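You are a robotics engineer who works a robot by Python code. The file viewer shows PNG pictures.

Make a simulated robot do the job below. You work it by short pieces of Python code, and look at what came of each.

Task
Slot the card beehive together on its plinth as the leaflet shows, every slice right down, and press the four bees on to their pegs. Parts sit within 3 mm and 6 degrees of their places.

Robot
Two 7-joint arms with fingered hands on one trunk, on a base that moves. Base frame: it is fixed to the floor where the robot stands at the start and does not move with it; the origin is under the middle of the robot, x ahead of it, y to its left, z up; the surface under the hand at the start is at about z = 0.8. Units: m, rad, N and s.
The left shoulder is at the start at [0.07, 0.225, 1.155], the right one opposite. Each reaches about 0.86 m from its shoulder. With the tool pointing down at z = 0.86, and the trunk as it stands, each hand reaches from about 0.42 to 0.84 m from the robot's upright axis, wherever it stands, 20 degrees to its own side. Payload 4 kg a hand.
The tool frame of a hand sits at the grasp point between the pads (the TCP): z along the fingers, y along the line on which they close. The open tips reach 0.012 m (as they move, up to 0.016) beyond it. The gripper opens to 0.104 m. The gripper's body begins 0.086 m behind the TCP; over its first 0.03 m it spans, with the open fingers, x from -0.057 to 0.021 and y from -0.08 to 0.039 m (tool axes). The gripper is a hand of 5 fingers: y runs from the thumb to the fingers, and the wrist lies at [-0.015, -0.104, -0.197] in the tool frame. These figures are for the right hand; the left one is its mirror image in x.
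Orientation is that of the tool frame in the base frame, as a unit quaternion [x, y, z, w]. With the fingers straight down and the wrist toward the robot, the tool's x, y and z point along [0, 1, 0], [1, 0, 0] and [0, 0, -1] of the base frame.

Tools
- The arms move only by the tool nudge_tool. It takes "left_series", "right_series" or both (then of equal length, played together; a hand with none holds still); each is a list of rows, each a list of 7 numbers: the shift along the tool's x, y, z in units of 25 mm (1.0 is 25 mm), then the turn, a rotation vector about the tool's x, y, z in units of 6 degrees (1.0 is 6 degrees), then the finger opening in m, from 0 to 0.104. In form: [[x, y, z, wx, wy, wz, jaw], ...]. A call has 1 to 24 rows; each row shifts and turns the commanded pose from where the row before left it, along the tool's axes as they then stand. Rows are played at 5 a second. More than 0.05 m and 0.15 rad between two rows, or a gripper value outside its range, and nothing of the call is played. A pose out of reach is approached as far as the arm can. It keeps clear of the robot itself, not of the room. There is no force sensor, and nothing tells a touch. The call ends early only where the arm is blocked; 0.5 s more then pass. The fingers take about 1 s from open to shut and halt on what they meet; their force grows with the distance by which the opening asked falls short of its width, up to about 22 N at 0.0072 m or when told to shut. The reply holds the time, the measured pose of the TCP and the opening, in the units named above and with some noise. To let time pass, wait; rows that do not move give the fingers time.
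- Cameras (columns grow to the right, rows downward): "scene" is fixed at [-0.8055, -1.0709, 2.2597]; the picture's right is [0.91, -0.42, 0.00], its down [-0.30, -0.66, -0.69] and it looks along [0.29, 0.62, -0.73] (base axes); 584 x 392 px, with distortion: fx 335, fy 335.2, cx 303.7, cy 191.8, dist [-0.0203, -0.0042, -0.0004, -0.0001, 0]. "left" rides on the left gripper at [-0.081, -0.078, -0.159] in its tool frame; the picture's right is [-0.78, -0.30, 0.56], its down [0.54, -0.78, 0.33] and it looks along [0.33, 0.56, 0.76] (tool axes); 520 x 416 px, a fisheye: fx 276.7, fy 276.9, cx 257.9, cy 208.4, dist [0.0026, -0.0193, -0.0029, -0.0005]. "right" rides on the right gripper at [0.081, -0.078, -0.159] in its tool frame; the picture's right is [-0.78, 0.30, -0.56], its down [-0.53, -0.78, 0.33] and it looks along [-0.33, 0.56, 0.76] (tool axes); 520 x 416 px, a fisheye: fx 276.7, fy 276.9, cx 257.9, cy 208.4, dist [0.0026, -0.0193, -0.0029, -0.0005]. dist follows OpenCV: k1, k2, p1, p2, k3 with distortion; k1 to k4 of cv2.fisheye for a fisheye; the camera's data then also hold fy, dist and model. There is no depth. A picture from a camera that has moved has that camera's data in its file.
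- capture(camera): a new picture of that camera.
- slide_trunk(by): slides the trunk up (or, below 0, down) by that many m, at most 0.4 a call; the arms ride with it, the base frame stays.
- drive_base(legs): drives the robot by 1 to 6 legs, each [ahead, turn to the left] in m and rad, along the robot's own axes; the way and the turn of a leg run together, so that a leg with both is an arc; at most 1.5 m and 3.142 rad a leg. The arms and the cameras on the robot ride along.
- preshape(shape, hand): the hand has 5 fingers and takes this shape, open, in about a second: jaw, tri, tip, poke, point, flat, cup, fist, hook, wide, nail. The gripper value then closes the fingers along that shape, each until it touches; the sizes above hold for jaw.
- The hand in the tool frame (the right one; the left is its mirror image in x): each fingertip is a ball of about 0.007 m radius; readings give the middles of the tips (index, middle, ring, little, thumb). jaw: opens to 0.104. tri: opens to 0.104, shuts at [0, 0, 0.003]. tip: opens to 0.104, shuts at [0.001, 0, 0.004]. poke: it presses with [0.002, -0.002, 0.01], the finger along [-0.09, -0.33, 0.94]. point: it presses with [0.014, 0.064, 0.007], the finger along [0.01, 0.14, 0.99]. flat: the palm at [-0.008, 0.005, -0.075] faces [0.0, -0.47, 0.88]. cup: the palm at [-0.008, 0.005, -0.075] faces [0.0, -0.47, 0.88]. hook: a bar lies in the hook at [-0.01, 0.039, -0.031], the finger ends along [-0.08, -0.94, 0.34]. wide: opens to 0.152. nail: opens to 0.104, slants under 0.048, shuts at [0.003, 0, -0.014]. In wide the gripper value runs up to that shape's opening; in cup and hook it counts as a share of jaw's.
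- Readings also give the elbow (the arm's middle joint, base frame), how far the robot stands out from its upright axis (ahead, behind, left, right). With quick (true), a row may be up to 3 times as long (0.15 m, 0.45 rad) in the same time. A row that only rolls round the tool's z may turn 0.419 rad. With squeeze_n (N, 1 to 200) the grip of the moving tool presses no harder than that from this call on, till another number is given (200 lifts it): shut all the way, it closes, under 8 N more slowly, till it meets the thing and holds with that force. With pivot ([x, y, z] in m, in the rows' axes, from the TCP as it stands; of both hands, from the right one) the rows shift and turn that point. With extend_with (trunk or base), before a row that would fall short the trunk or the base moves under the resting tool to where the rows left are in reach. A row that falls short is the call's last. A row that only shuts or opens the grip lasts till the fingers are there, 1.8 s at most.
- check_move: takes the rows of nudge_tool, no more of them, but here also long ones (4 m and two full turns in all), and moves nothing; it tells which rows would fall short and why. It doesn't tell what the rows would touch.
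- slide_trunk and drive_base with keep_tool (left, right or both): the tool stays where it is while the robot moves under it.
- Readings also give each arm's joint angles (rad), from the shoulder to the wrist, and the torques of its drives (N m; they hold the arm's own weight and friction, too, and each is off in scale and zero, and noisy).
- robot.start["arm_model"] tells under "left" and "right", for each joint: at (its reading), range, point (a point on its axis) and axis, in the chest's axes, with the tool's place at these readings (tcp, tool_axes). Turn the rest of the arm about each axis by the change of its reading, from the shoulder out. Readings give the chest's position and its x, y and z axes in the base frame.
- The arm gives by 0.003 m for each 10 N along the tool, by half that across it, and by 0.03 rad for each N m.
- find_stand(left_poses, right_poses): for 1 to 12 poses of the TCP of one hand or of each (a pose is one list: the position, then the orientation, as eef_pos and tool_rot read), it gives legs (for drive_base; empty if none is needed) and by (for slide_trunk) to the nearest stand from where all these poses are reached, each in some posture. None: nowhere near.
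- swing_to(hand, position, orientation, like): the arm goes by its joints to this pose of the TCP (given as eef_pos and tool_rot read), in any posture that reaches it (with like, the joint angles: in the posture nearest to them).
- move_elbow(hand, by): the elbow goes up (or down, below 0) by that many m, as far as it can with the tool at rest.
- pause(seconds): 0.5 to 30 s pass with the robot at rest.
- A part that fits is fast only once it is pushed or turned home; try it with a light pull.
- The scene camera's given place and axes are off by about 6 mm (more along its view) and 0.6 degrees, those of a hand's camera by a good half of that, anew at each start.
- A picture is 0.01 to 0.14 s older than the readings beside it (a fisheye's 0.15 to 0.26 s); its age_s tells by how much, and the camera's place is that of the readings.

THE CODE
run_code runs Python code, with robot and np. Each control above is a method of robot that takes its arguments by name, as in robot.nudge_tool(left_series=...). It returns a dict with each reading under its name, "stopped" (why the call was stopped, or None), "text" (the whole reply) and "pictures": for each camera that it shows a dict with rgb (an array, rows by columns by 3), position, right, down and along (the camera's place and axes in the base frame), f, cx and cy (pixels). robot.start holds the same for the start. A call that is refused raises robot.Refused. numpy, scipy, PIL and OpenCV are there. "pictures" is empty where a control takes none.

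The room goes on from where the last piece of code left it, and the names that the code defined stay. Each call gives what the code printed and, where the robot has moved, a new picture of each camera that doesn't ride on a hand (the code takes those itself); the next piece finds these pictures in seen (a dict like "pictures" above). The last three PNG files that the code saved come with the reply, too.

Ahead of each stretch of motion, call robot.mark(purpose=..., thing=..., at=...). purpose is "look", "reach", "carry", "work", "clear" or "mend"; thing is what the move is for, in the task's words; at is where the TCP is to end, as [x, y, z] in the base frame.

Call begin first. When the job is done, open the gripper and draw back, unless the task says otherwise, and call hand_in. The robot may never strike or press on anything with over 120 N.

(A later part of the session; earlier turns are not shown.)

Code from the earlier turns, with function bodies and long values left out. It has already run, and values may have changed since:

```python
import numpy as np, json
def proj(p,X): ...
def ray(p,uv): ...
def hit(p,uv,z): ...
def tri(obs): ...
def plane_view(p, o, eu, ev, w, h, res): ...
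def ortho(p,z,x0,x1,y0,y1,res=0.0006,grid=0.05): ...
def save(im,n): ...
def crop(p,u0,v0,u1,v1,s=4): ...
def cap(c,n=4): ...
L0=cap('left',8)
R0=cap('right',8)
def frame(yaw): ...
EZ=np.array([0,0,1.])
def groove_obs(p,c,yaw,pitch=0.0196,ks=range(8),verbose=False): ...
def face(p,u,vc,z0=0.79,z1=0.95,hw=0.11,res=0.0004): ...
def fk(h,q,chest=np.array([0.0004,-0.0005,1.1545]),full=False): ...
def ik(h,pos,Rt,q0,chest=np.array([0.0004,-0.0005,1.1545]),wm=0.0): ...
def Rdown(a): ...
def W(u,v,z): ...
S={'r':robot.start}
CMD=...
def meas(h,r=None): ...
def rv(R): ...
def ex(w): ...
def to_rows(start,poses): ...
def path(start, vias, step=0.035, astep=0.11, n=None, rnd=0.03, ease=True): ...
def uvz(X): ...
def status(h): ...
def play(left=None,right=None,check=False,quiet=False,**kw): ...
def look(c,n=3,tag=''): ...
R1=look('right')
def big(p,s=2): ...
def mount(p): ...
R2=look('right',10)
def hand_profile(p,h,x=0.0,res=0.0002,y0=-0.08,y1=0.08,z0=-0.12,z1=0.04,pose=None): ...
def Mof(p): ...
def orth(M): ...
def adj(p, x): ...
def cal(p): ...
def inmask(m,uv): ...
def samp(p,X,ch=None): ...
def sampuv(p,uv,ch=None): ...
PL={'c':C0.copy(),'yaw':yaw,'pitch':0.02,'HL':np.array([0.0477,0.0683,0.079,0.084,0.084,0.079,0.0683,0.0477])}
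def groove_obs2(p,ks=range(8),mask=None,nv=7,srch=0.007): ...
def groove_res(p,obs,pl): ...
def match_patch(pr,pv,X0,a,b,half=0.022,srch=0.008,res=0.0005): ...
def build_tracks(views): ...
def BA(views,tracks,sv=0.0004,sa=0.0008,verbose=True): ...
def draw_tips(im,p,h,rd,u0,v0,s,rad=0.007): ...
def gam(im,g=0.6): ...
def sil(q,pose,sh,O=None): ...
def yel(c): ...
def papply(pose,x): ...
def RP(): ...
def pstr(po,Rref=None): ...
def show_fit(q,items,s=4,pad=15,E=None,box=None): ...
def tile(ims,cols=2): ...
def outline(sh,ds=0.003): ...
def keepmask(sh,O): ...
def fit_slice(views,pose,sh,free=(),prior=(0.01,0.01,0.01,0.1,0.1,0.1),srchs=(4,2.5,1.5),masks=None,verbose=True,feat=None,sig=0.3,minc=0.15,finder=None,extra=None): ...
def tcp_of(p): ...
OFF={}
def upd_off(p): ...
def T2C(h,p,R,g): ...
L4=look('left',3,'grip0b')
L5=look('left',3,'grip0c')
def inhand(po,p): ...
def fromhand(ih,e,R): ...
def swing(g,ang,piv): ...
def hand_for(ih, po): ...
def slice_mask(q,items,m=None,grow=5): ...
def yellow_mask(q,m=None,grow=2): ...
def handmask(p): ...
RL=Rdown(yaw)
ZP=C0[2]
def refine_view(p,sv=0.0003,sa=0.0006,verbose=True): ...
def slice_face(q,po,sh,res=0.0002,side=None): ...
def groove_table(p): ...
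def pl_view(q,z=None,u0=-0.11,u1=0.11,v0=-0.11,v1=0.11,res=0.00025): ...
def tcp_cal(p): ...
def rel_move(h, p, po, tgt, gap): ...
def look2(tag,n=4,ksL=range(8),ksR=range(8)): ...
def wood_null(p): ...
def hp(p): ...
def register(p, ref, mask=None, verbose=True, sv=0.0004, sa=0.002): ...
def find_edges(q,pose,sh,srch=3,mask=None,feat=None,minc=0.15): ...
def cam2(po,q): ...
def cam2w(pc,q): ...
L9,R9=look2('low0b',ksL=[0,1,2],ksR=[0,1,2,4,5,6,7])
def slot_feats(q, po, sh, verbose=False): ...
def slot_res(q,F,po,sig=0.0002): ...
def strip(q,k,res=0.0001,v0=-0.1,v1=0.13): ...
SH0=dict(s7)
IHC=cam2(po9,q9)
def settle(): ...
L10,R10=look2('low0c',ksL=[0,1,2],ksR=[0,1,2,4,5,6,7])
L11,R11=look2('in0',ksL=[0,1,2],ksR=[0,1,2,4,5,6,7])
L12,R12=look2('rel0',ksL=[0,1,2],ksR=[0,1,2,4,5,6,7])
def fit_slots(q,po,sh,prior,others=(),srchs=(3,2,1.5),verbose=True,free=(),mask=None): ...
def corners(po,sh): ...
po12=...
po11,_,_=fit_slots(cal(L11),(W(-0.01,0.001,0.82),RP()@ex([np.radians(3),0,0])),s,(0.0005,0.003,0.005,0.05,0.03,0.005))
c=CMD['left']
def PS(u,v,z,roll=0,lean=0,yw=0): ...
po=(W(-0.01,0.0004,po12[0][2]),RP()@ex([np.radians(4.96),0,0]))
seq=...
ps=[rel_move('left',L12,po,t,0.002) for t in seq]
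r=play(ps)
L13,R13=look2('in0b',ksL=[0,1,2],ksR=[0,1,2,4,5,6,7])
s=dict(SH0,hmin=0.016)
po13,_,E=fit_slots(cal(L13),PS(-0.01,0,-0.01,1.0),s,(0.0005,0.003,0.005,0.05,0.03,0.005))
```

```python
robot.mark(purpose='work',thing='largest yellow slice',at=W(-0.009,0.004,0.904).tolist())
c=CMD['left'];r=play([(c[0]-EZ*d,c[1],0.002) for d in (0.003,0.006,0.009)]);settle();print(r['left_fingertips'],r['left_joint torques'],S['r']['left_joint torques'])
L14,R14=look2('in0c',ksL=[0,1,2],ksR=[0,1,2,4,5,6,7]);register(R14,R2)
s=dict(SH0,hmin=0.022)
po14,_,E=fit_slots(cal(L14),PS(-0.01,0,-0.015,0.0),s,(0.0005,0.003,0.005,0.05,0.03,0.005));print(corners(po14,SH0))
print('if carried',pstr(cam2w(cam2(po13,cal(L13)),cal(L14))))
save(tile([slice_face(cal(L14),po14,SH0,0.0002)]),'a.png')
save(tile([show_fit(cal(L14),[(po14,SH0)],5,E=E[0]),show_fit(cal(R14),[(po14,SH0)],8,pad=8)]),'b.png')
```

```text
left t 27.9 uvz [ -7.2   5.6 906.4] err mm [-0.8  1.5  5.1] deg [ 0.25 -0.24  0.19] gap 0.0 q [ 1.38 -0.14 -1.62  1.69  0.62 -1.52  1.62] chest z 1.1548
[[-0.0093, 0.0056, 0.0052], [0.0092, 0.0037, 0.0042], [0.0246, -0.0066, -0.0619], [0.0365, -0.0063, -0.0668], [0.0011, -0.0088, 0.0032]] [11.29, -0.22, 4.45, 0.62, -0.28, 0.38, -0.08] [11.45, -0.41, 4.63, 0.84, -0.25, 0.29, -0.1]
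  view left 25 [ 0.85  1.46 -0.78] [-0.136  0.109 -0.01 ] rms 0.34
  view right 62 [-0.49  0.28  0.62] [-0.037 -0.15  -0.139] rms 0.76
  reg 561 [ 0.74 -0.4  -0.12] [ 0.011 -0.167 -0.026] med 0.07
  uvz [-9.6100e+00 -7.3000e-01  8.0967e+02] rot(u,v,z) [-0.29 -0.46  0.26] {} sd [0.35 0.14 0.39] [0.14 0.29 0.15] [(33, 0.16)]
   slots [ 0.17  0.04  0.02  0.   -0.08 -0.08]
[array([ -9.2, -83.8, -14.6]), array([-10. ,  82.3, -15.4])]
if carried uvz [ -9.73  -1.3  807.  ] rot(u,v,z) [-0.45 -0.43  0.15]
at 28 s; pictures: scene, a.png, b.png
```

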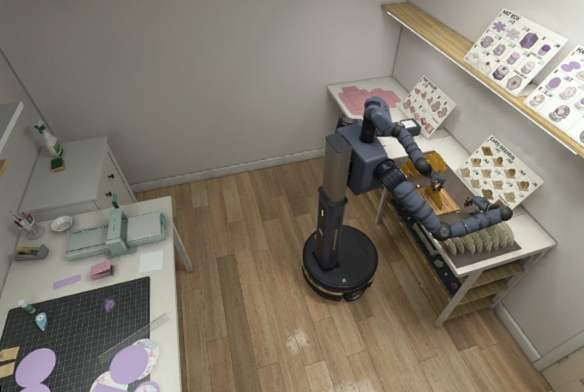

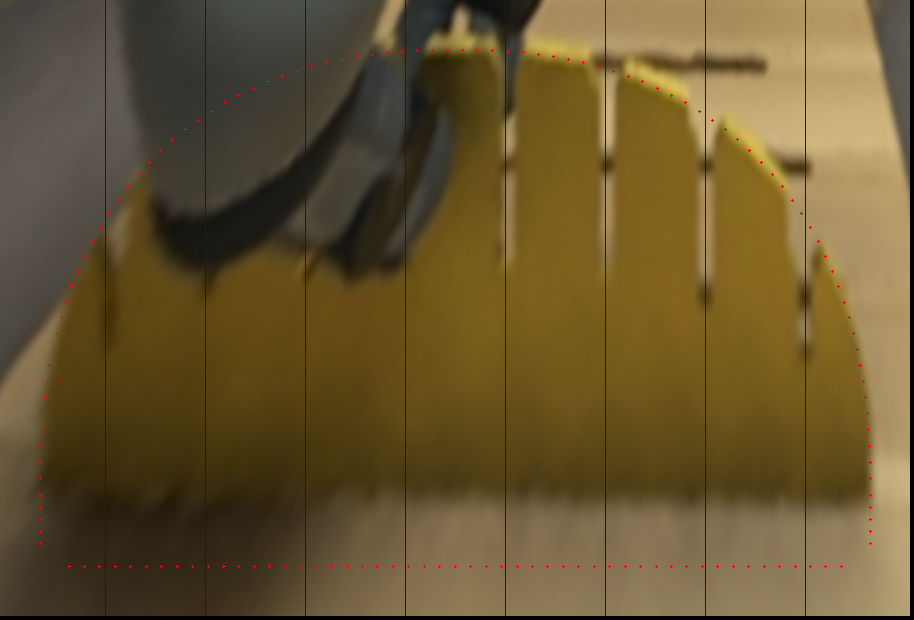

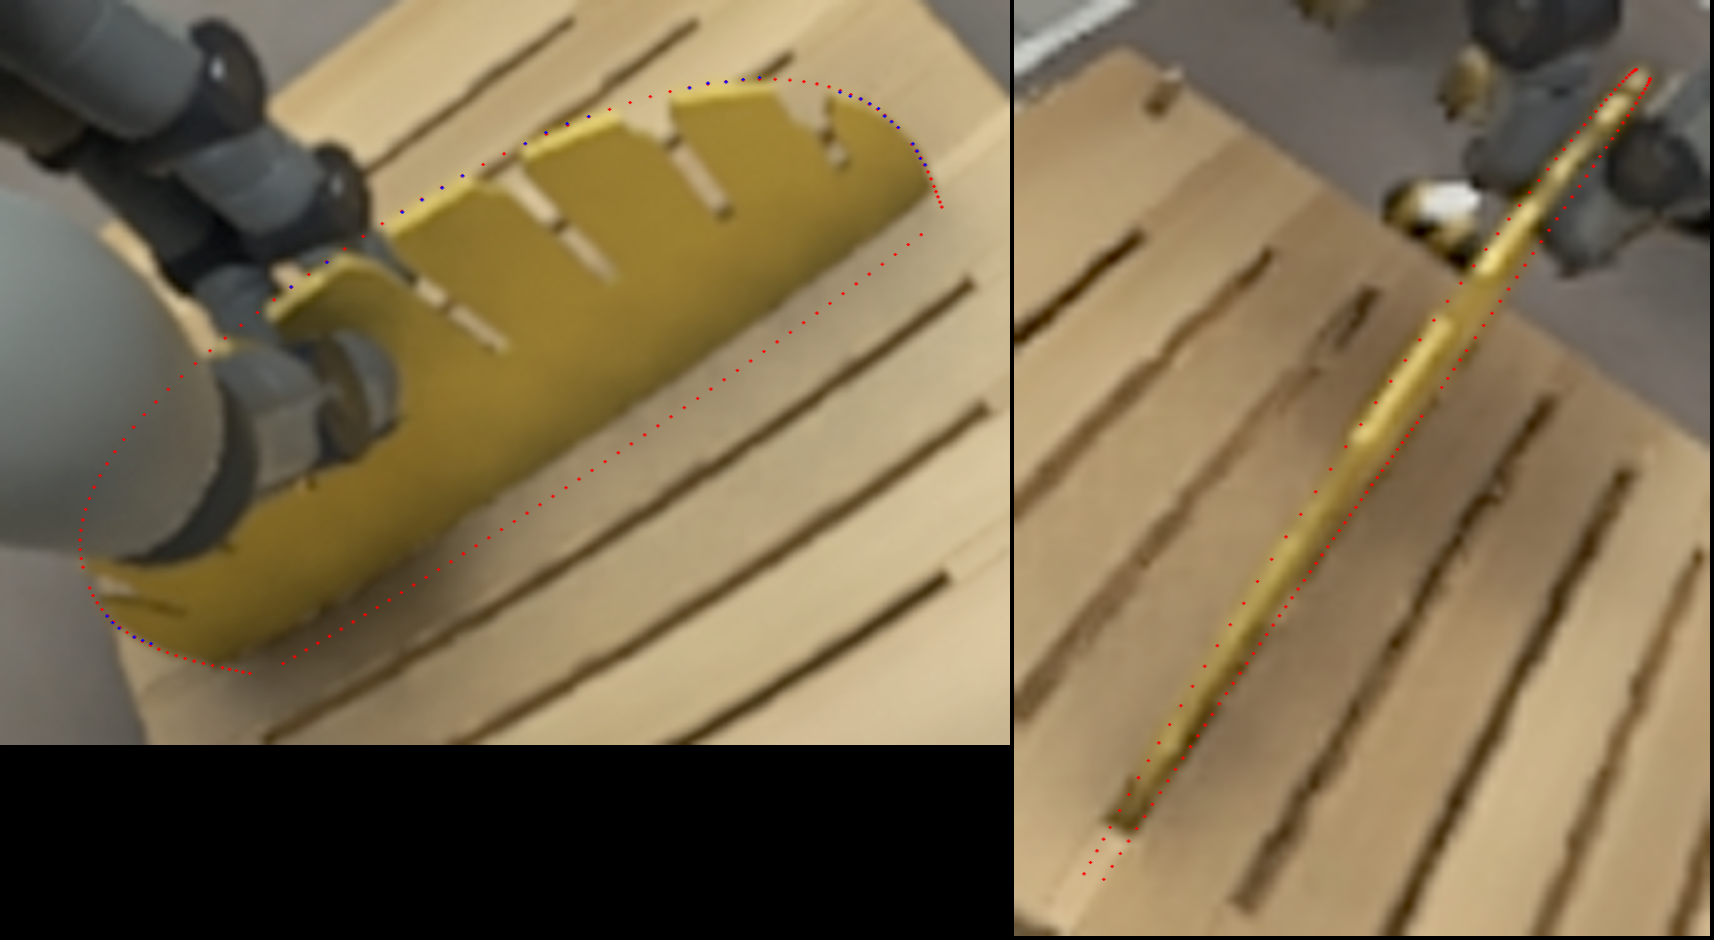

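```python
PLACED=[(PS(-0.01,-0.0006,-0.015),dict(SH0))]
ih13=inhand(po13,adj(L13,L13['dx']));print('in hand',ih13[0]+ih13[1][:,2]*0.093,np.degrees(rv(ih13[1]@(RL.T@RP()).T)))
# rack again with the present calibration
qs=[cal(p) for p in (L0,L4,L5,R0,R2)];ms=[handmask(p) for p in (L0,L4,L5,R0,R2)]
po,s,E=fit_slice(qs,(W(0.181,0.258,0.801),RP()),dict(SH0,rack=True),masks=ms,prior=(0.003,0.003,0.003,0.001,0.005,0.004),srchs=(3,2.5,2,1.5))
print(uvz(po[0]+po[1][:,2]*0.1033))
po_,s,E=fit_slots(cal(L5),(W(0.227,0.258,0.801),RP()),dict(SH0,rack=True),(0.003,0.003,0.003,0.01,0.03,0.01));print(uvz(po_[0]+po_[1][:,2]*0.1033),uvz(tcp_of(L5)[0]))
upd_off(L13) if False else None
OFF['left']=(np.array([-0.001,0.0012,0.0004]),ex(np.radians([0,0.25,0.2])))
top=uvz(po[0]+po[1][:,2]*0.1033)
robot.mark(purpose='clear',thing='largest yellow slice',at=W(-0.008,0.004,0.94).tolist())
c=CMD['left'];play([(c[0]+0.004*EZ,c[1],0.012)],quiet=True)
robot.mark(purpose='reach',thing='second large yellow slice',at=W(top[0]+0.002,top[1],top[2]-0.005).tolist())
c=CMD['left']
ps=path(c,[(c[0]+0.045*EZ,c[1],0.016),T2C('left',W(0.12,0.17,0.965),RL,0.02),T2C('left',W(top[0]+0.002,top[1],top[2]+0.032),RL,0.025)],rnd=0.025)
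print(np.array([uvz(p[0]) for p in ps]).round(3)[:5])
play(ps)
r=robot.preshape(shape='tip',hand='left');S['r']=r;CMD['left'][2]=0.104;print(r['left_fingertips'])
L15=look('left',4,'pre1');R15=look('right',4,'pre1');register(R15,R2)
save(big(L15),'a.png');save(show_fit(cal(R15),PLACED,7),'b.png')
```

```text
in hand [-0.00596955 -0.00043893  0.0049546 ] [ 5.70975209  3.77110533 -6.77245456]
  uvz [180.62 260.81 804.05] rot(u,v,z) [-0.01 -0.24  0.12] {} sd [0.05 0.06 0.14] [0.06 0.04 0.02] [(29, 0.63), (80, 0.11), (81, 0.12), (18, 0.51), (32, 0.36)]
[0.18018048 0.2608246  0.90735001]
  uvz [226.41 260.62 805.67] rot(u,v,z) [-0.19 -2.28  0.13] {} sd [0.11 0.1  0.38] [0.11 0.08 0.06] [(62, 0.12)]
   slots [ 0.21 -0.07  0.2  -0.13]
[0.22230684 0.26095434 0.90888533] [0.22510562 0.25907102 0.90474969]
[[-0.006  0.004  0.917]
 [-0.004  0.007  0.939]
 [ 0.009  0.024  0.952]
 [ 0.029  0.05   0.954]
 [ 0.05   0.077  0.957]]
left t 32.3 uvz [180.7 262.1 938.9] err mm [-2.3  2.7 -0.1] deg [ 0.32  0.23 -0.06] gap 0.0245 q [ 1.45  0.31 -1.45  1.37  0.92 -1.23  0.97] chest z 1.1565
[[-0.0001, 0.0584, 0.0028], [0.0092, -0.0035, -0.0433], [0.0256, -0.0069, -0.0542], [0.0367, -0.0094, -0.0618], [0.0001, -0.0581, 0.0019]]
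  reg 658 [ 1.02  0.13 -0.02] [ 0.016 -0.172  0.012] med 0.07
at 37 s; pictures: scene, a.png, b.png
```

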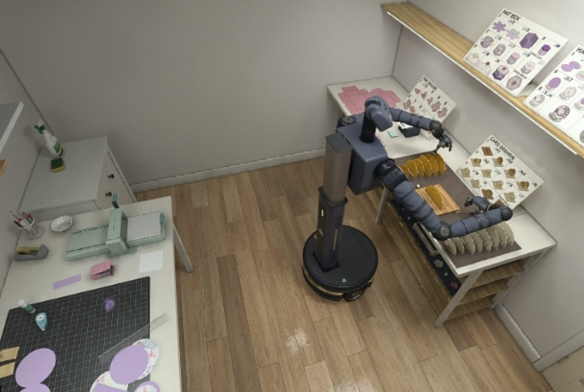

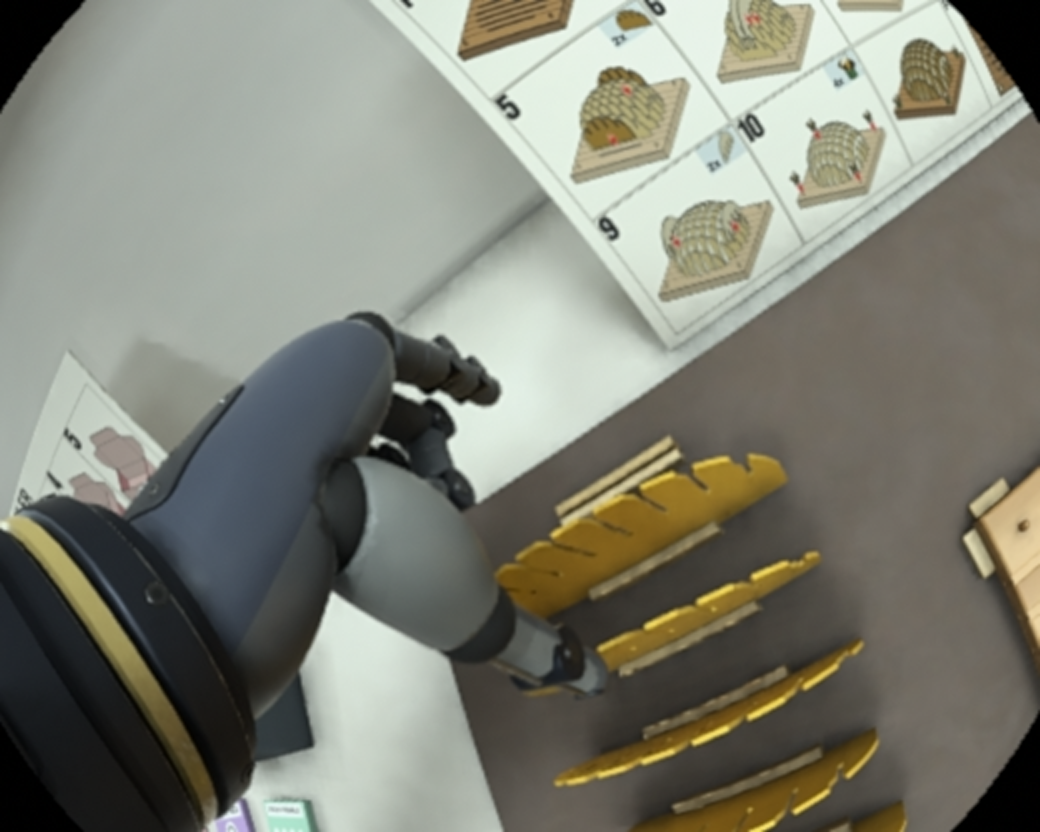

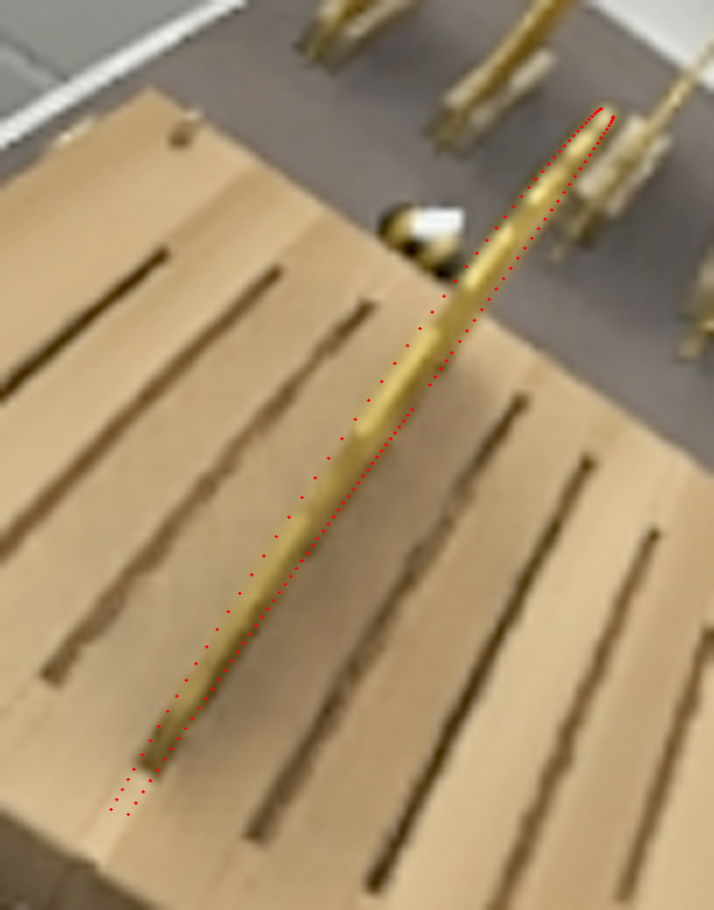

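```python
PL['ED']=np.array([-0.106,0.106,-0.106,0.106])
def edge_obs(p,mask=None,srch=0.005):
    e1,e2=frame(PL['yaw']);c=PL['c'];out=[];mask=handmask(p) if mask is None else mask
    d=p['position']-c;cu,cv_=d@e1,d@e2;ts=np.arange(-srch-0.003,srch+0.00301,0.00025)
    for j in range(4):
        a,b=(e1,e2) if j<2 else (e2,e1);sg=1 if j%2 else -1
        if sg*(cu if j<2 else cv_)>abs(PL['ED'][j])-0.002: continue
        for t in np.linspace(-0.072,0.072,9):
            X=c+(PL['ED'][j]+sg*ts)[:,None,None]*a+(t+np.linspace(-0.006,0.006,13))[None,:,None]*b
            if not inmask(mask,proj(p,X)).all(): continue
            C=samp(p,X).mean(1);g=C[:,0]-C[:,2];gi=g[:8].mean();go=g[-8:].mean()
            if gi<40 or abs(go)>22 or np.abs(g[-8:]-go).max()>6: continue
            dg=g[:-4]-g[4:];k=dg.argmax();w=np.clip(dg-0.4*dg[k],0,None);w[:max(0,k-10)]=0;w[k+11:]=0
            te=(w*ts[2:-2]).sum()/w.sum();out.append(('edge',j,0,proj(p,c+(PL['ED'][j]+sg*te)*a+t*b)))
    return out
def groove_res(p,obs,pl):
    if not obs: return np.zeros(0)
    e1,e2=frame(pl['yaw']);uv=np.array([o[3] for o in obs]);k=np.array([o[1] for o in obs]);s=np.array([o[2] for o in obs]);ty=np.array([o[0] for o in obs])
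    X=hit(p,uv,pl['c'][2]);d=X-pl['c'];u=d@e1;v=d@e2
    ru=(u-(k-3.5)*pl['pitch'])[ty=='line'];rvv=(v-s*pl['HL'][k])[ty=='end']
    ke=k[ty=='edge'];re=np.where(ke<2,u[ty=='edge'],v[ty=='edge'])-pl['ED'][ke]
    return np.r_[ru/0.00025,rvv/0.0005,re/0.0003]
for p in (L0,L9,L10,L13,L14,L15,R0,R2,R15):
    q=cal(p);o=edge_obs(q,yellow_mask(q,grow=3));t={}
    for a in o:
        d=uvz(hit(q,a[3],ZP));t.setdefault(a[1],[]).append(d[0] if a[1]<2 else d[1])
    print(p['cam'],p['tag'],{j:(len(v),round(np.mean(v)*1e3,2),round(np.std(v)*1e3,2)) for j,v in t.items()})
```

```text
left start {0: (2, np.float64(-105.5), np.float64(0.04)), 1: (9, np.float64(105.72), np.float64(0.06)), 2: (1, np.float64(-105.3), np.float64(0.0)), 3: (9, np.float64(105.64), np.float64(0.12))}
left low0b {1: (5, np.float64(105.21), np.float64(0.04)), 2: (8, np.float64(-105.53), np.float64(0.14)), 3: (4, np.float64(104.76), np.float64(0.07))}
left low0c {1: (5, np.float64(105.42), np.float64(0.06)), 2: (8, np.float64(-105.49), np.float64(0.11)), 3: (3, np.float64(104.8), np.float64(0.05))}
left in0b {1: (5, np.float64(105.21), np.float64(0.02)), 2: (9, np.float64(-105.96), np.float64(1.73)), 3: (3, np.float64(104.83), np.float64(0.02))}
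left in0c {1: (5, np.float64(105.02), np.float64(0.03)), 2: (9, np.float64(-105.67), np.float64(1.71)), 3: (3, np.float64(104.64), np.float64(0.09))}
left pre1 {}
right start {1: (9, np.float64(104.86), np.float64(0.08)), 3: (9, np.float64(104.45), np.float64(0.13))}
right  {0: (9, np.float64(-105.16), np.float64(0.6)), 1: (5, np.float64(105.29), np.float64(0.39)), 3: (8, np.float64(105.31), np.float64(0.4))}
right pre1 {0: (9, np.float64(-105.06), np.float64(0.55)), 1: (5, np.float64(105.42), np.float64(0.55)), 3: (6, np.float64(105.25), np.float64(0.21))}
at 37 s; pictures: none, as the robot has not moved
```

```python
PL['ED']=np.array([-1,1,-1,1])*0.1052
def groove_res(p,obs,pl):
    if not obs: return np.zeros(0)
    e1,e2=frame(pl['yaw']);uv=np.array([o[3] for o in obs]);k=np.array([o[1] for o in obs]);s=np.array([o[2] for o in obs]);ty=np.array([o[0] for o in obs])
    X=hit(p,uv,pl['c'][2]);d=X-pl['c'];u=d@e1;v=d@e2
    ru=(u-(k-3.5)*pl['pitch'])[ty=='line'];rvv=(v-s*pl['HL'][k])[ty=='end']
    ke=k[ty=='edge'];re=np.where(ke<2,u[ty=='edge'],v[ty=='edge'])-PL['ED'][ke]
    return np.r_[ru/0.0003,rvv/0.001,re/0.0003]
def plinth_obs(p,ks):
    q=cal(p);m=yellow_mask(q,grow=3);p['gobs']=groove_obs2(q,mask=m,ks=ks)+edge_obs(q,m)
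for p,ks in((L0,range(8)),(R0,range(8)),(L9,[0,1,2]),(L13,[0,1,2]),(R15,[0,1,2,4,5,6,7]),(L15,[]),(L5,[]),(R1,range(8))): plinth_obs(p,ks)
BV=[L0,R0,L9,L13,R15,L15,L5,R1]
TR=build_tracks(BV);print(len(TR))
for t in TR: t['obs']=[o for o in t['obs']]
BA(BV,TR,sv=0.0004,sa=0.001)
C0=PL['c'].copy();yaw=PL['yaw'];eu,ev=frame(yaw);RL=Rdown(yaw);ZP=C0[2]
RREF=R15
```

```text
36
left [ 1.2   2.26 -0.05] [-0.273 -0.271 -0.171] sd [1.17 1.27 1.28] [0.081 0.078 0.074]
right [-0.15  2.74 -1.53] [0.084 0.093 0.167] sd [1.49 0.92 1.27] [0.084 0.079 0.081]
plinth [ 0.4452 -0.2112  0.8263] -7.872 0.02 [0.0476 0.0682 0.079  0.0839] sd [0.67 0.7  1.87] 0.101
0 left start [ 0.04  0.42 -0.16] [-0.01   0.007  0.012] 82 0.54 72 0.21
1 right start [ 0.38 -0.18 -0.43] [ 0.008 -0.002 -0.009] 90 0.4 44 0.25
2 left low0b [-0.03  0.2   0.31] [-0.02   0.004  0.043] 42 0.29 64 0.14
3 left in0b [ 0.24 -0.14 -0.07] [-0.019 -0.005 -0.016] 41 0.3 58 0.15
4 right pre1 [-0.77  0.36  0.55] [-0.026 -0.114 -0.094] 83 0.91 10 0.42
5 left pre1 [-0.33 -0.49  0.04] [ 0.038 -0.031 -0.052] 0  16 0.21
6 left grip0c [ 0.09  0.03 -0.11] [0.003 0.014 0.005] 0  10 0.13
7 right  [ 0.21 -0.11 -0.1 ] [0.021 0.132 0.139] 97 0.4 48 0.35
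at 37 s; pictures: none, as the robot has not moved
```

```python
def groove_table(p):
    q=cal(p);out={}
    for o in p['gobs']:
        d=uvz(hit(q,o[3],ZP))
        if o[0]=='line': out.setdefault(o[1],[]).append(round(float(d[0]-(o[1]-3.5)*0.02)*1e3,2))
        elif o[0]=='end': out.setdefault(o[1],[]).append('e%+d:%.1f'%(o[2],(d[1]-o[2]*PL['HL'][o[1]])*1e3))
        else: out.setdefault('E%d'%o[1],[]).append(round(float((d[0] if o[1]<2 else d[1])-PL['ED'][o[1]])*1e3,2))
    for k in out: print('   ',k,out[k])
groove_table(R15);print(uvz(cal(R15)['position']))
plinth_obs(R2,range(8));refine_view(R2,0.001,0.003);groove_table(R2);print(uvz(cal(R2)['position']))
po,s,E=fit_slots(cal(L15),(W(0.179,0.262,0.805),RP()),dict(SH0,rack=True),(0.003,0.003,0.002,0.002,0.01,0.01),mask=handmask(L15));print(uvz(po[0]+po[1][:,2]*0.1033),uvz(tcp_cal(L15)[0]))
po_,s,E=fit_slots(cal(L5),(W(0.225,0.262,0.805),RP()),dict(SH0,rack=True),(0.003,0.003,0.002,0.002,0.03,0.01));print(uvz(po_[0]+po_[1][:,2]*0.093),uvz(tcp_cal(L5)[0]))
save(show_fit(cal(L15),[(po,s)],6),'a.png')
```

```text
0 [0.05, -0.06, -0.15, -0.07, -0.07, 0.08, 0.11, 'e-1:0.7', 'e+1:0.7']
    1 [-0.17, 0.06, -0.05, -0.1, -0.09, 0.14, 0.01, 'e-1:0.7', 'e+1:0.7']
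    2 [-0.31, -0.22, -0.34, -0.41, -0.18, -0.44, 0.02, 'e-1:0.3', 'e+1:0.4']
    4 [0.08, 0.13, -0.07, -0.21, 0.2, -0.51, -0.08, 'e-1:0.6', 'e+1:-0.1']
    5 [0.19, 0.28, 0.23, 0.08, -0.06, 0.13, -0.14, 'e-1:0.4', 'e+1:-0.4']
    6 [0.11, 0.09, 0.1, 0.05, 0.1, -0.18, -0.04, 'e-1:1.1', 'e+1:0.4']
    7 [0.03, 0.11, 0.12, 0.03, 0.03, -0.05, -0.19, 'e-1:1.1', 'e+1:0.5']
    E0 [0.2, 0.34, 0.22, 0.21, 0.34, 0.16, 0.32, -0.3, -1.29]
    E1 [-0.18, -0.24, -0.24, 0.62, 1.1]
    E3 [0.12, 0.1, -0.09, -0.04, -0.28, -0.26]
[ 2.46531238e-04 -3.01222197e-01  1.03054656e+00]
  view right 94 [-1.28  0.14 -0.36] [-0.073  0.09   0.056] rms 0.82
    0 [-0.03, -0.09, -0.11, -0.07, -0.06, -0.02, 0.01, 'e-1:0.5', 'e+1:0.5']
    1 [-0.01, 0.0, 0.01, 0.04, -0.18, -0.1, 0.11, 'e-1:0.4', 'e+1:0.4']
    2 [-0.04, -0.24, -0.19, -0.21, -0.28, -0.25, 0.13, 'e-1:0.1', 'e+1:-0.1']
    3 [0.17, 0.04, 0.24, 0.11, -0.04, 0.01, -0.09, 'e-1:0.4', 'e+1:-0.6']
    4 [-0.1, -0.14, -0.25, 0.17, -0.04, -0.33, -0.07, 'e-1:0.2', 'e+1:-0.5']
    5 [0.04, 0.06, 0.05, 0.08, 0.07, 0.1, 0.04, 'e-1:0.2', 'e+1:0.1']
    6 [0.19, 0.16, 0.14, -0.15, -0.1, -0.07, -0.03, 'e-1:0.4', 'e+1:0.0']
    7 [0.01, 0.13, 0.04, 0.11, 0.13, -0.06, -0.24, 'e-1:0.6', 'e+1:0.3']
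    E0 [0.14, 0.27, 0.22, 0.28, 0.23, 0.24, 0.26, -0.41, -1.4]
    E1 [-0.14, -0.06, -0.2, 0.63, 0.64]
    E3 [0.04, 0.01, 0.92, -0.08, -0.14, -0.39, -0.19, 0.01]
[-7.97465533e-04 -3.01664035e-01  1.02973736e+00]
  uvz [181.37 259.56 805.24] rot(u,v,z) [ 0.   -0.19 -0.22] {} sd [0.75 0.1  1.93] [0.11 0.17 0.43] [(31, 0.08)]
   slots []
[0.18102999 0.25955904 0.90854137] [0.18279955 0.25962863 0.93872372]
  uvz [227.4  259.39 807.27] rot(u,v,z) [-0.09 -2.26  0.09] {} sd [0.11 0.09 0.36] [0.08 0.07 0.06] [(62, 0.1)]
   slots [ 0.23 -0.03  0.23 -0.09]
[0.22372626 0.25953484 0.90019485] [0.22693059 0.2573367  0.90474869]
at 37 s; pictures: a.png
```

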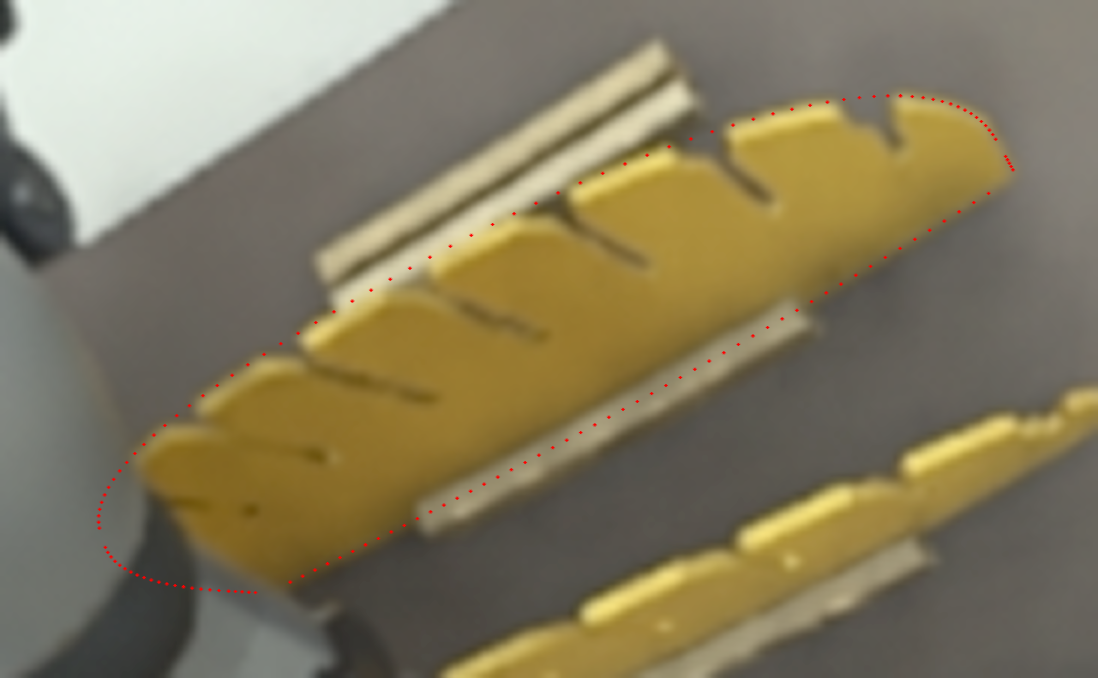

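```python
def move_rel(h,p,e_new,R_new=None,gap=None):
    e,R=tcp_cal(p);c=CMD[h]
    return (c[0]+(np.asarray(e_new)-e),c[1] if R_new is None else R_new@R.T@c[1],c[2] if gap is None else gap)
a=move_rel('left',L15,W(0.1828,0.2603,0.9045),RL)
c=CMD['left']
ps=[(c[0]+(a[0]-c[0])*f,a[1],g) for f,g in((0.05,0.075),(0.15,0.05),(0.3,0.03),(0.55,0.018),(0.8,0.014),(0.96,0.012),(1,0.012))]+[(a[0],a[1],0.002)]
r=play(ps,squeeze_n=4);print(r['left_fingertips'])
L16=look('left',2,'grip1')
robot.mark(purpose='carry',thing='second large yellow slice',at=W(0.01,0,0.908).tolist())
po16,s,E=fit_slots(cal(L16),po,dict(SH0,rack=True),(0.003,0.003,0.002,0.002,0.03,0.01));print(uvz(po16[0]+po16[1][:,2]*0.095),uvz(tcp_cal(L16)[0]))
save(draw_tips(gam(crop(L16,215,200,315,310,8),0.7),L16,'left',L16['read'],215,200,8),'a.png')
```

```text
left t 41.7 uvz [183.  260.9 904.5] err mm [-2.1  2.  -0.2] deg [ 0.15  0.22 -0.19] gap 0.0002 q [ 1.4   0.31 -1.47  1.36  0.87 -1.19  0.99] chest z 1.1565
[[-0.0023, 0.0031, 0.0038], [0.0095, -0.0023, -0.0482], [0.0251, -0.0077, -0.0556], [0.0357, -0.0077, -0.0629], [0.0003, -0.0083, 0.0033]]
  uvz [180.5  259.11 806.08] rot(u,v,z) [ 0.03 -0.18 -0.03] {} sd [0.11 0.09 0.33] [0.11 0.09 0.06] [(58, 0.07)]
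   slots []
[0.18020914 0.25906188 0.90107757] [0.1823688  0.25957929 0.90428513]
at 42 s; pictures: scene, a.png
```

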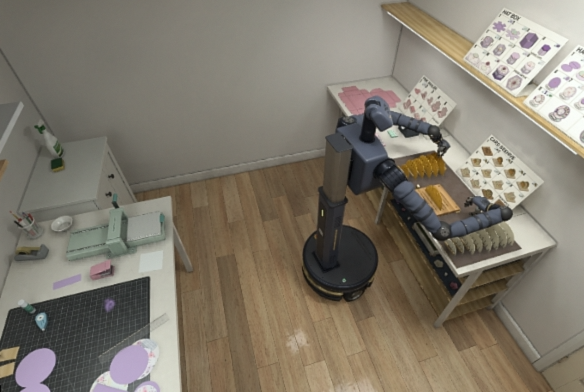

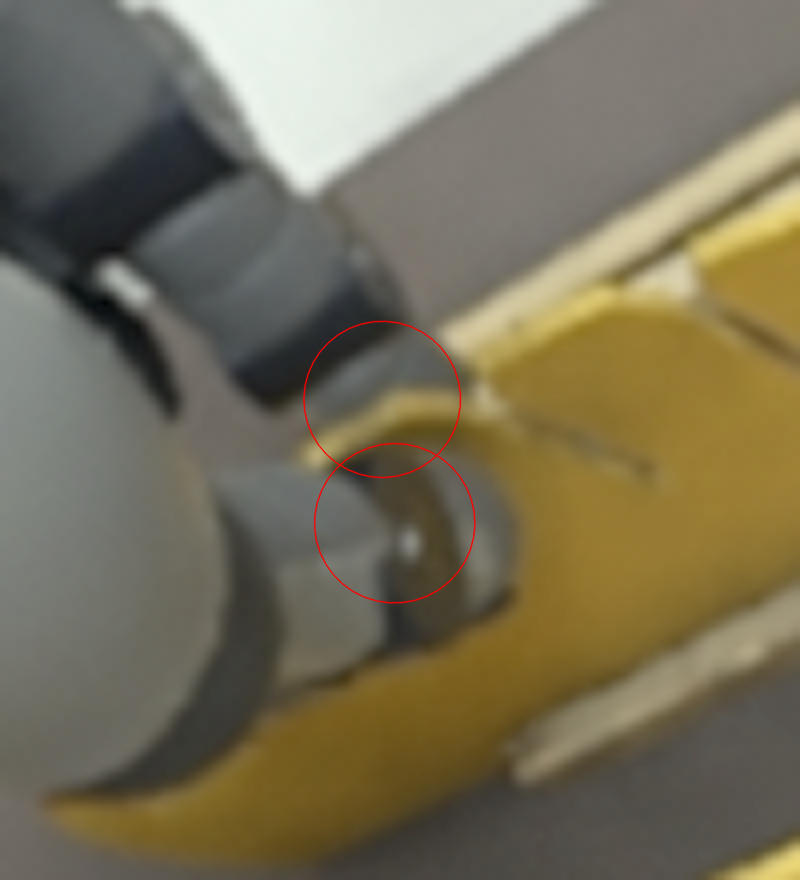

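```python
c=CMD['left'];r=play(path(c,[(c[0]+0.048*EZ,c[1],0.002)],n=5));settle();print(S['r']['left_fingertips'])
L17=look('left',4,'lift1')
def track(p,g,sh,mask=None,tries=((0,0),(4,0),(0,6),(4,6),(0,-6),(4,-6),(4,12),(-4,0)),verbose=True):
    q=cal(p);piv=tcp_cal(p)[0]-0.003*EZ;best=None
    for a,b in tries:
        g2=swing(g,g[1][:,1]*np.radians(a)+EZ*np.radians(b),piv)
        po,s,E=fit_slice([q],g2,sh,prior=(0.005,0.005,0.004,0.03,0.1,0.15),srchs=(6,3),verbose=False,masks=[mask])
        _,uv,nn,_=sil(q,po,s);i=E[0][:,0].astype(int);r=np.abs(((E[0][:,1:]-uv[i])*nn[i]).sum(1));sc=(r<0.5).sum()
        if best is None or sc>best[0]: best=(sc,po)
    return fit_slots(q,best[1],sh,(0.005,0.005,0.004,0.05,0.1,0.15),srchs=(2,1.5),verbose=verbose,mask=mask)
po17,_,E=track(L17,cam2w(cam2(po16,cal(L16)),cal(L17)),SH0)
print(uvz(tcp_cal(L17)[0]))
save(show_fit(cal(L17),[(po17,SH0)],6,E=E[0]),'a.png');save(slice_face(cal(L17),po17,SH0),'b.png')
```

```text
left t 43.1 uvz [184.7 260.2 953.1] err mm [-0.5  1.   0.4] deg [ 0.15  0.22 -0.19] gap 0.0002 q [ 1.48  0.32 -1.44  1.37  0.95 -1.25  0.97] chest z 1.1532
[[-0.0023, 0.0031, 0.0038], [0.0084, -0.0037, -0.0554], [0.0253, -0.0062, -0.0623], [0.0364, -0.0059, -0.0678], [0.0001, -0.0087, 0.0036]]
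  uvz [179.27 260.23 854.72] rot(u,v,z) [-0.07  0.7  -4.27] {} sd [0.12 0.1  0.42] [0.11 0.07 0.05] [(67, 0.07)]
   slots [ 0.15  0.44  0.05 -0.05 -0.22]
[0.18319701 0.26038718 0.95335369]
at 44 s; pictures: scene, a.png, b.png
```

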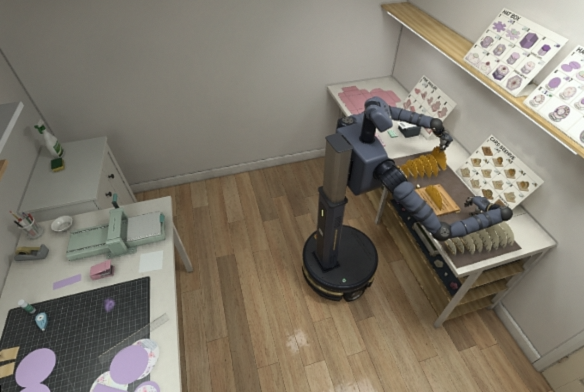

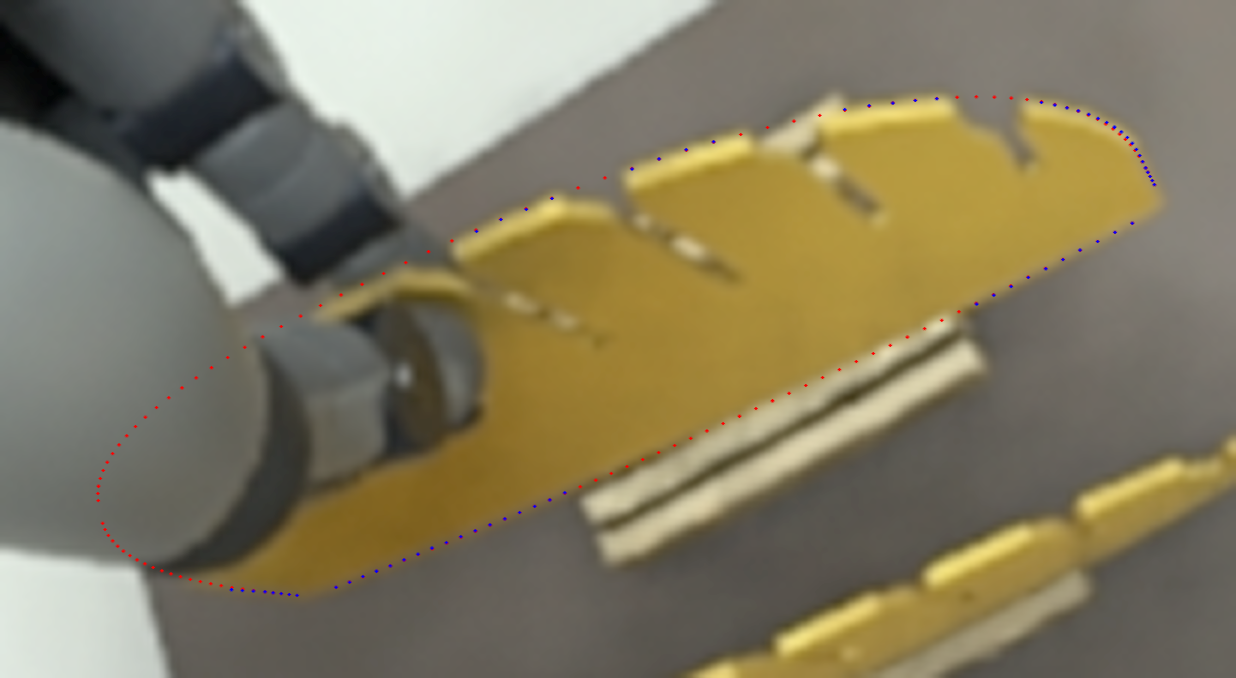

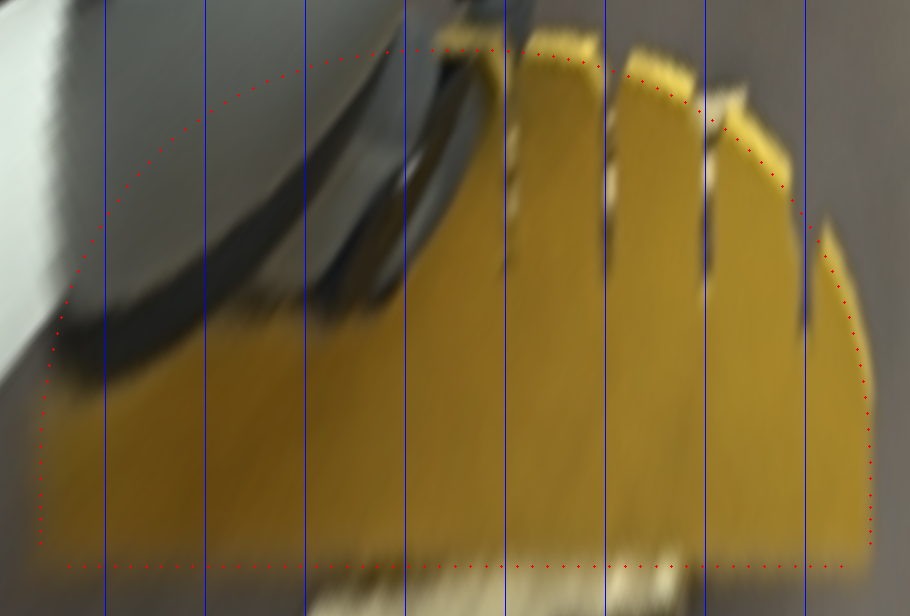

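```python
def carry(h,p,po,tgts,gap=0.002,**kw):
    return path(CMD[h],[rel_move(h,p,po,t,gap) for t in tgts],**kw)
IHC=cam2(po17,cal(L17))
ps=carry('left',L17,po17,[PS(0.178,0.14,0.032),PS(0.13,0.05,0.032,0.8),PS(0.03,0.004,0.022,1.6),PS(0.0105,0.0008,0.0095,1.6)],rnd=0.03,step=0.032)
r=play(ps);settle()
def look2(tag,ksL,ksR=None,n=4):
    pL=look('left',n,tag)
    for it in range(2): plinth_obs(pL,ksL);refine_view(pL,0.0006,0.0018,it==1)
    pR=look('right',n,tag);register(pR,RREF,verbose=False)
    return pL,pR
L18,R18=look2('hover1',[0,1,2])
g=cam2w(IHC,cal(L18));print('pred',pstr(g),corners(g,SH0))
save(tile([show_fit(cal(L18),[(g,SH0)],5),show_fit(cal(R18),[(g,SH0)],8,pad=8)]),'b.png')
save(strip(cal(R18),4),'c.png')
```

```text
left t 46.9 uvz [ 13.6  -1.5 933.7] err mm [-1.5  1.5 -0.2] deg [ 0.15  0.29 -0.14] gap 0.0002 q [ 1.46 -0.29 -1.54  1.44  0.8  -1.68  1.6 ] chest z 1.1523
  view left 54 [-0.1   0.24  0.51] [-0.062  0.017  0.053] rms 2.77
pred uvz [ 10.2    1.12 834.97] rot(u,v,z) [1.71 0.16 0.03] [array([ 10.2, -81.9,   6.2]), array([10.2, 84.1, 11.1])]
at 47 s; pictures: scene, b.png, c.png
```

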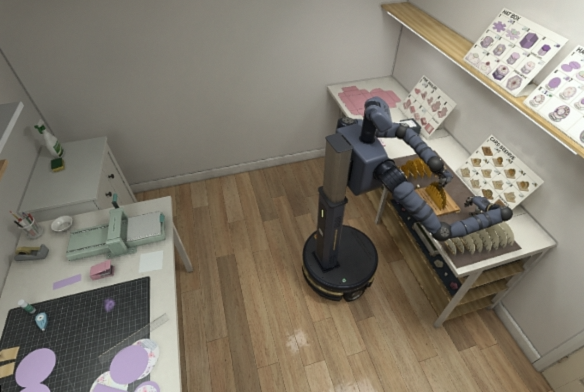

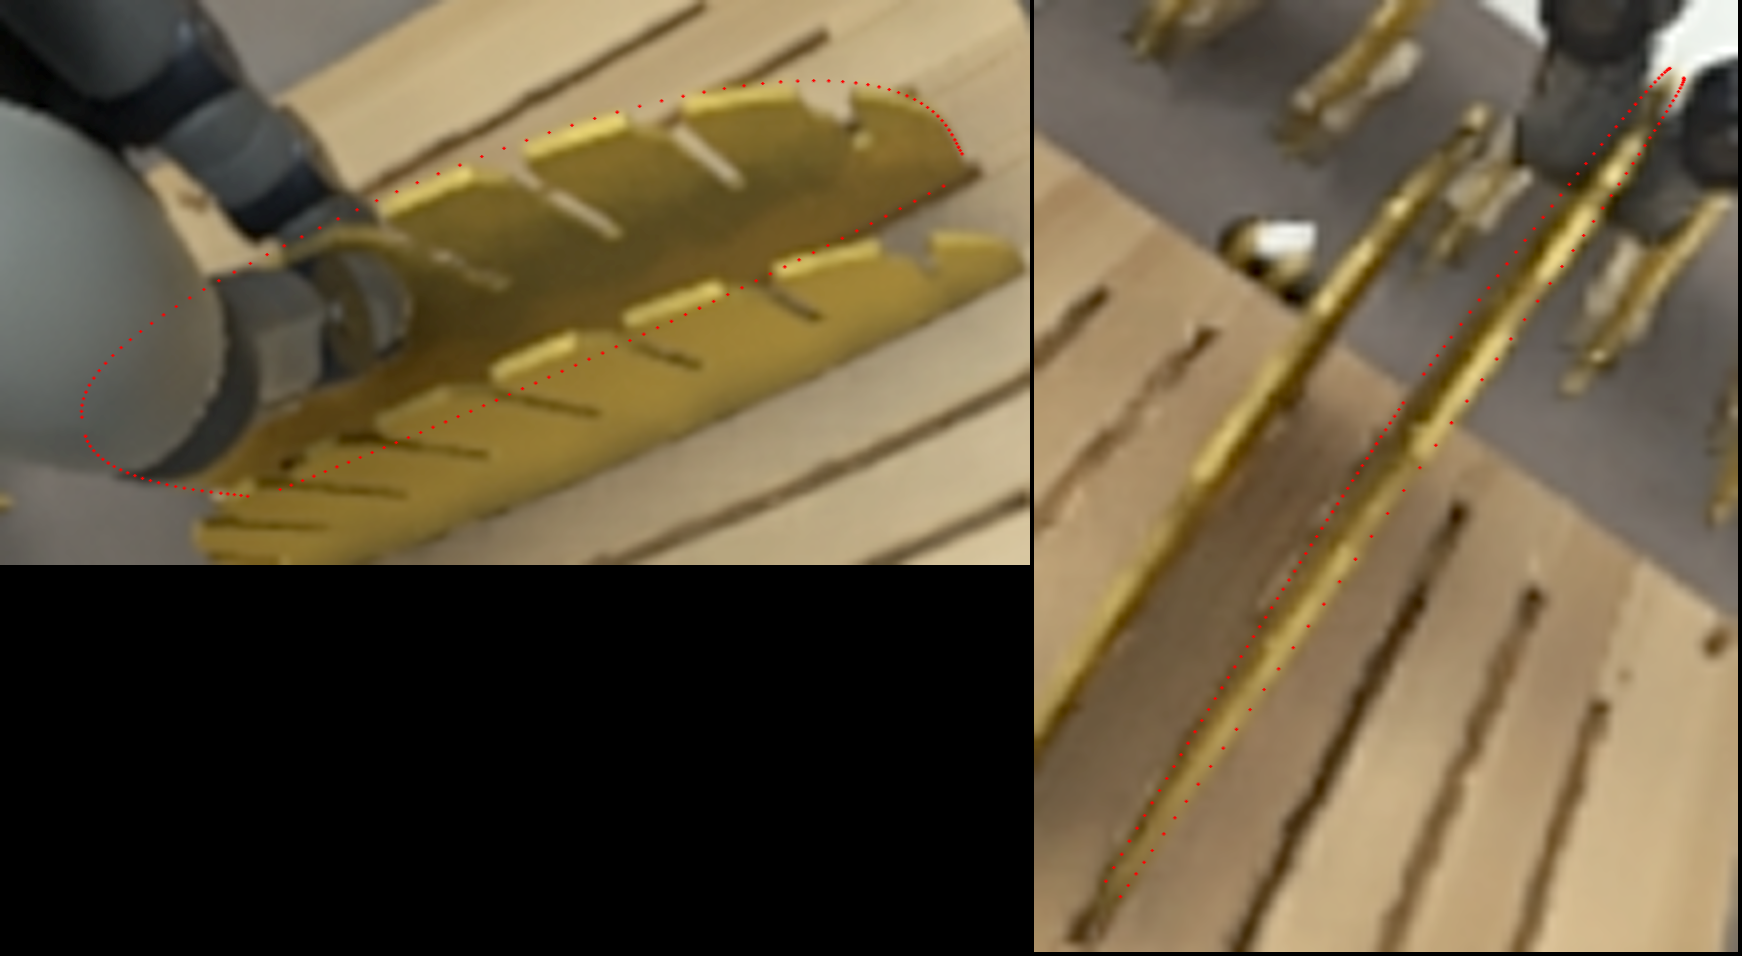

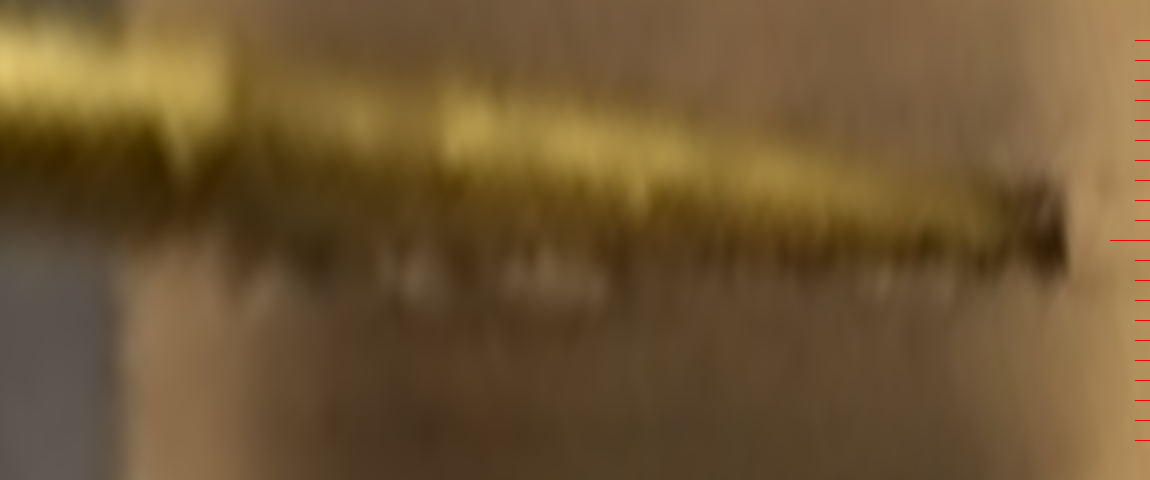

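```python
def plinth_obs(p,ks,items=None):
    q=cal(p);m=yellow_mask(q,slice_mask(q,PLACED+(items or []),grow=2),grow=2);p['gobs']=groove_obs2(q,mask=m,ks=ks)+edge_obs(q,m)
def look2(tag,ksL,held=None,n=4):
    pL=look('left',n,tag)
    for it in range(2):
        plinth_obs(pL,ksL,[(cam2w(held[0],cal(pL)),held[1])] if held else None);refine_view(pL,0.0006,0.0018,it==1)
    pR=look('right',n,tag);register(pR,RREF,verbose=False)
    return pL,pR
PLACED=[(PS(-0.01,-0.0002,-0.015),dict(SH0))]
for it in range(2): plinth_obs(L18,[0,1,2,6,7],[(g,SH0)]);refine_view(L18,0.0006,0.0018)
g=cam2w(IHC,cal(L18));print('pred',pstr(g),corners(g,SH0))
def insert_seq(u,sh,zend=-0.008,lean=0,dz=0.0023,vin=0.001,vw=-0.0012):
    ro=np.degrees(dz/sh['w'])
    return [PS(u,vin,0.0035,ro,lean),PS(u,vin,0.001,ro,lean),PS(u,vin,-0.0005,ro,lean),PS(u,vw,-0.0006,ro,lean),PS(u,vw,-0.0035,ro,lean),PS(u,vw*0.7,(-0.0035+zend)/2,ro*0.6,lean),PS(u,vw*0.3,zend,ro*0.2,lean)]
ps=[rel_move('left',L18,g,t,0.002) for t in insert_seq(0.0099,SH0)]
play(ps);settle()
L19,R19=look2('in1',[0,1,2,6,7],(IHC,SH0))
g=cam2w(IHC,cal(L19));print('pred',pstr(g),corners(g,SH0))
po19,_,E=fit_slots(cal(L19),g,dict(SH0,hmin=0.016),(0.0005,0.003,0.005,0.05,0.01,0.005),mask=slice_mask(cal(L19),PLACED,np.ones((416,520),np.uint8),2));print(corners(po19,SH0))
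save(tile([show_fit(cal(L19),[(g,SH0)],5),show_fit(cal(R19),[(g,SH0)],8,pad=8)]),'b.png')
save(hand_profile(cal(R19),'left',pose=tcp_cal(L19),y0=-0.06,y1=0.06,z0=-0.09,z1=0.03,res=0.00012),'a.png')
```

```text
view left 57 [-0.07  0.24  0.53] [-0.062  0.016  0.06 ] rms 2.7
  view left 57 [-0.07  0.24  0.53] [-0.062  0.016  0.06 ] rms 2.7
pred uvz [ 10.2    1.12 834.95] rot(u,v,z) [1.71 0.16 0.03] [array([ 10.2, -81.9,   6.1]), array([10.2, 84.1, 11.1])]
left t 49.0 uvz [ 1.390e+01 -6.000e-01  9.167e+02] err mm [-0.6  1.5 -0.6] deg [0.41 0.29 0.04] gap 0.0002 q [ 1.44 -0.27 -1.58  1.45  0.79 -1.64  1.63] chest z 1.1523
  view left 57 [ 0.76 -1.2   1.03] [-0.015  0.078 -0.045] rms 0.48
pred uvz [1.0810e+01 3.2000e-01 8.1812e+02] rot(u,v,z) [ 0.64 -0.03  0.01] [array([ 10.8, -82.7,  -9.1]), array([10.8, 83.4, -7.3])]
  uvz [ 1.0840e+01 -2.7000e-01  8.1832e+02] rot(u,v,z) [ 0.29 -0.23 -0.06] {} sd [0.4  0.44 1.41] [0.52 0.37 0.19] [(22, 0.09)]
   slots [ 0.17  0.05 -0.08  0.08 -0.11]
[array([ 10.7, -83.3,  -8.4]), array([10.9, 82.8, -7.6])]
at 50 s; pictures: scene, b.png, a.png
```

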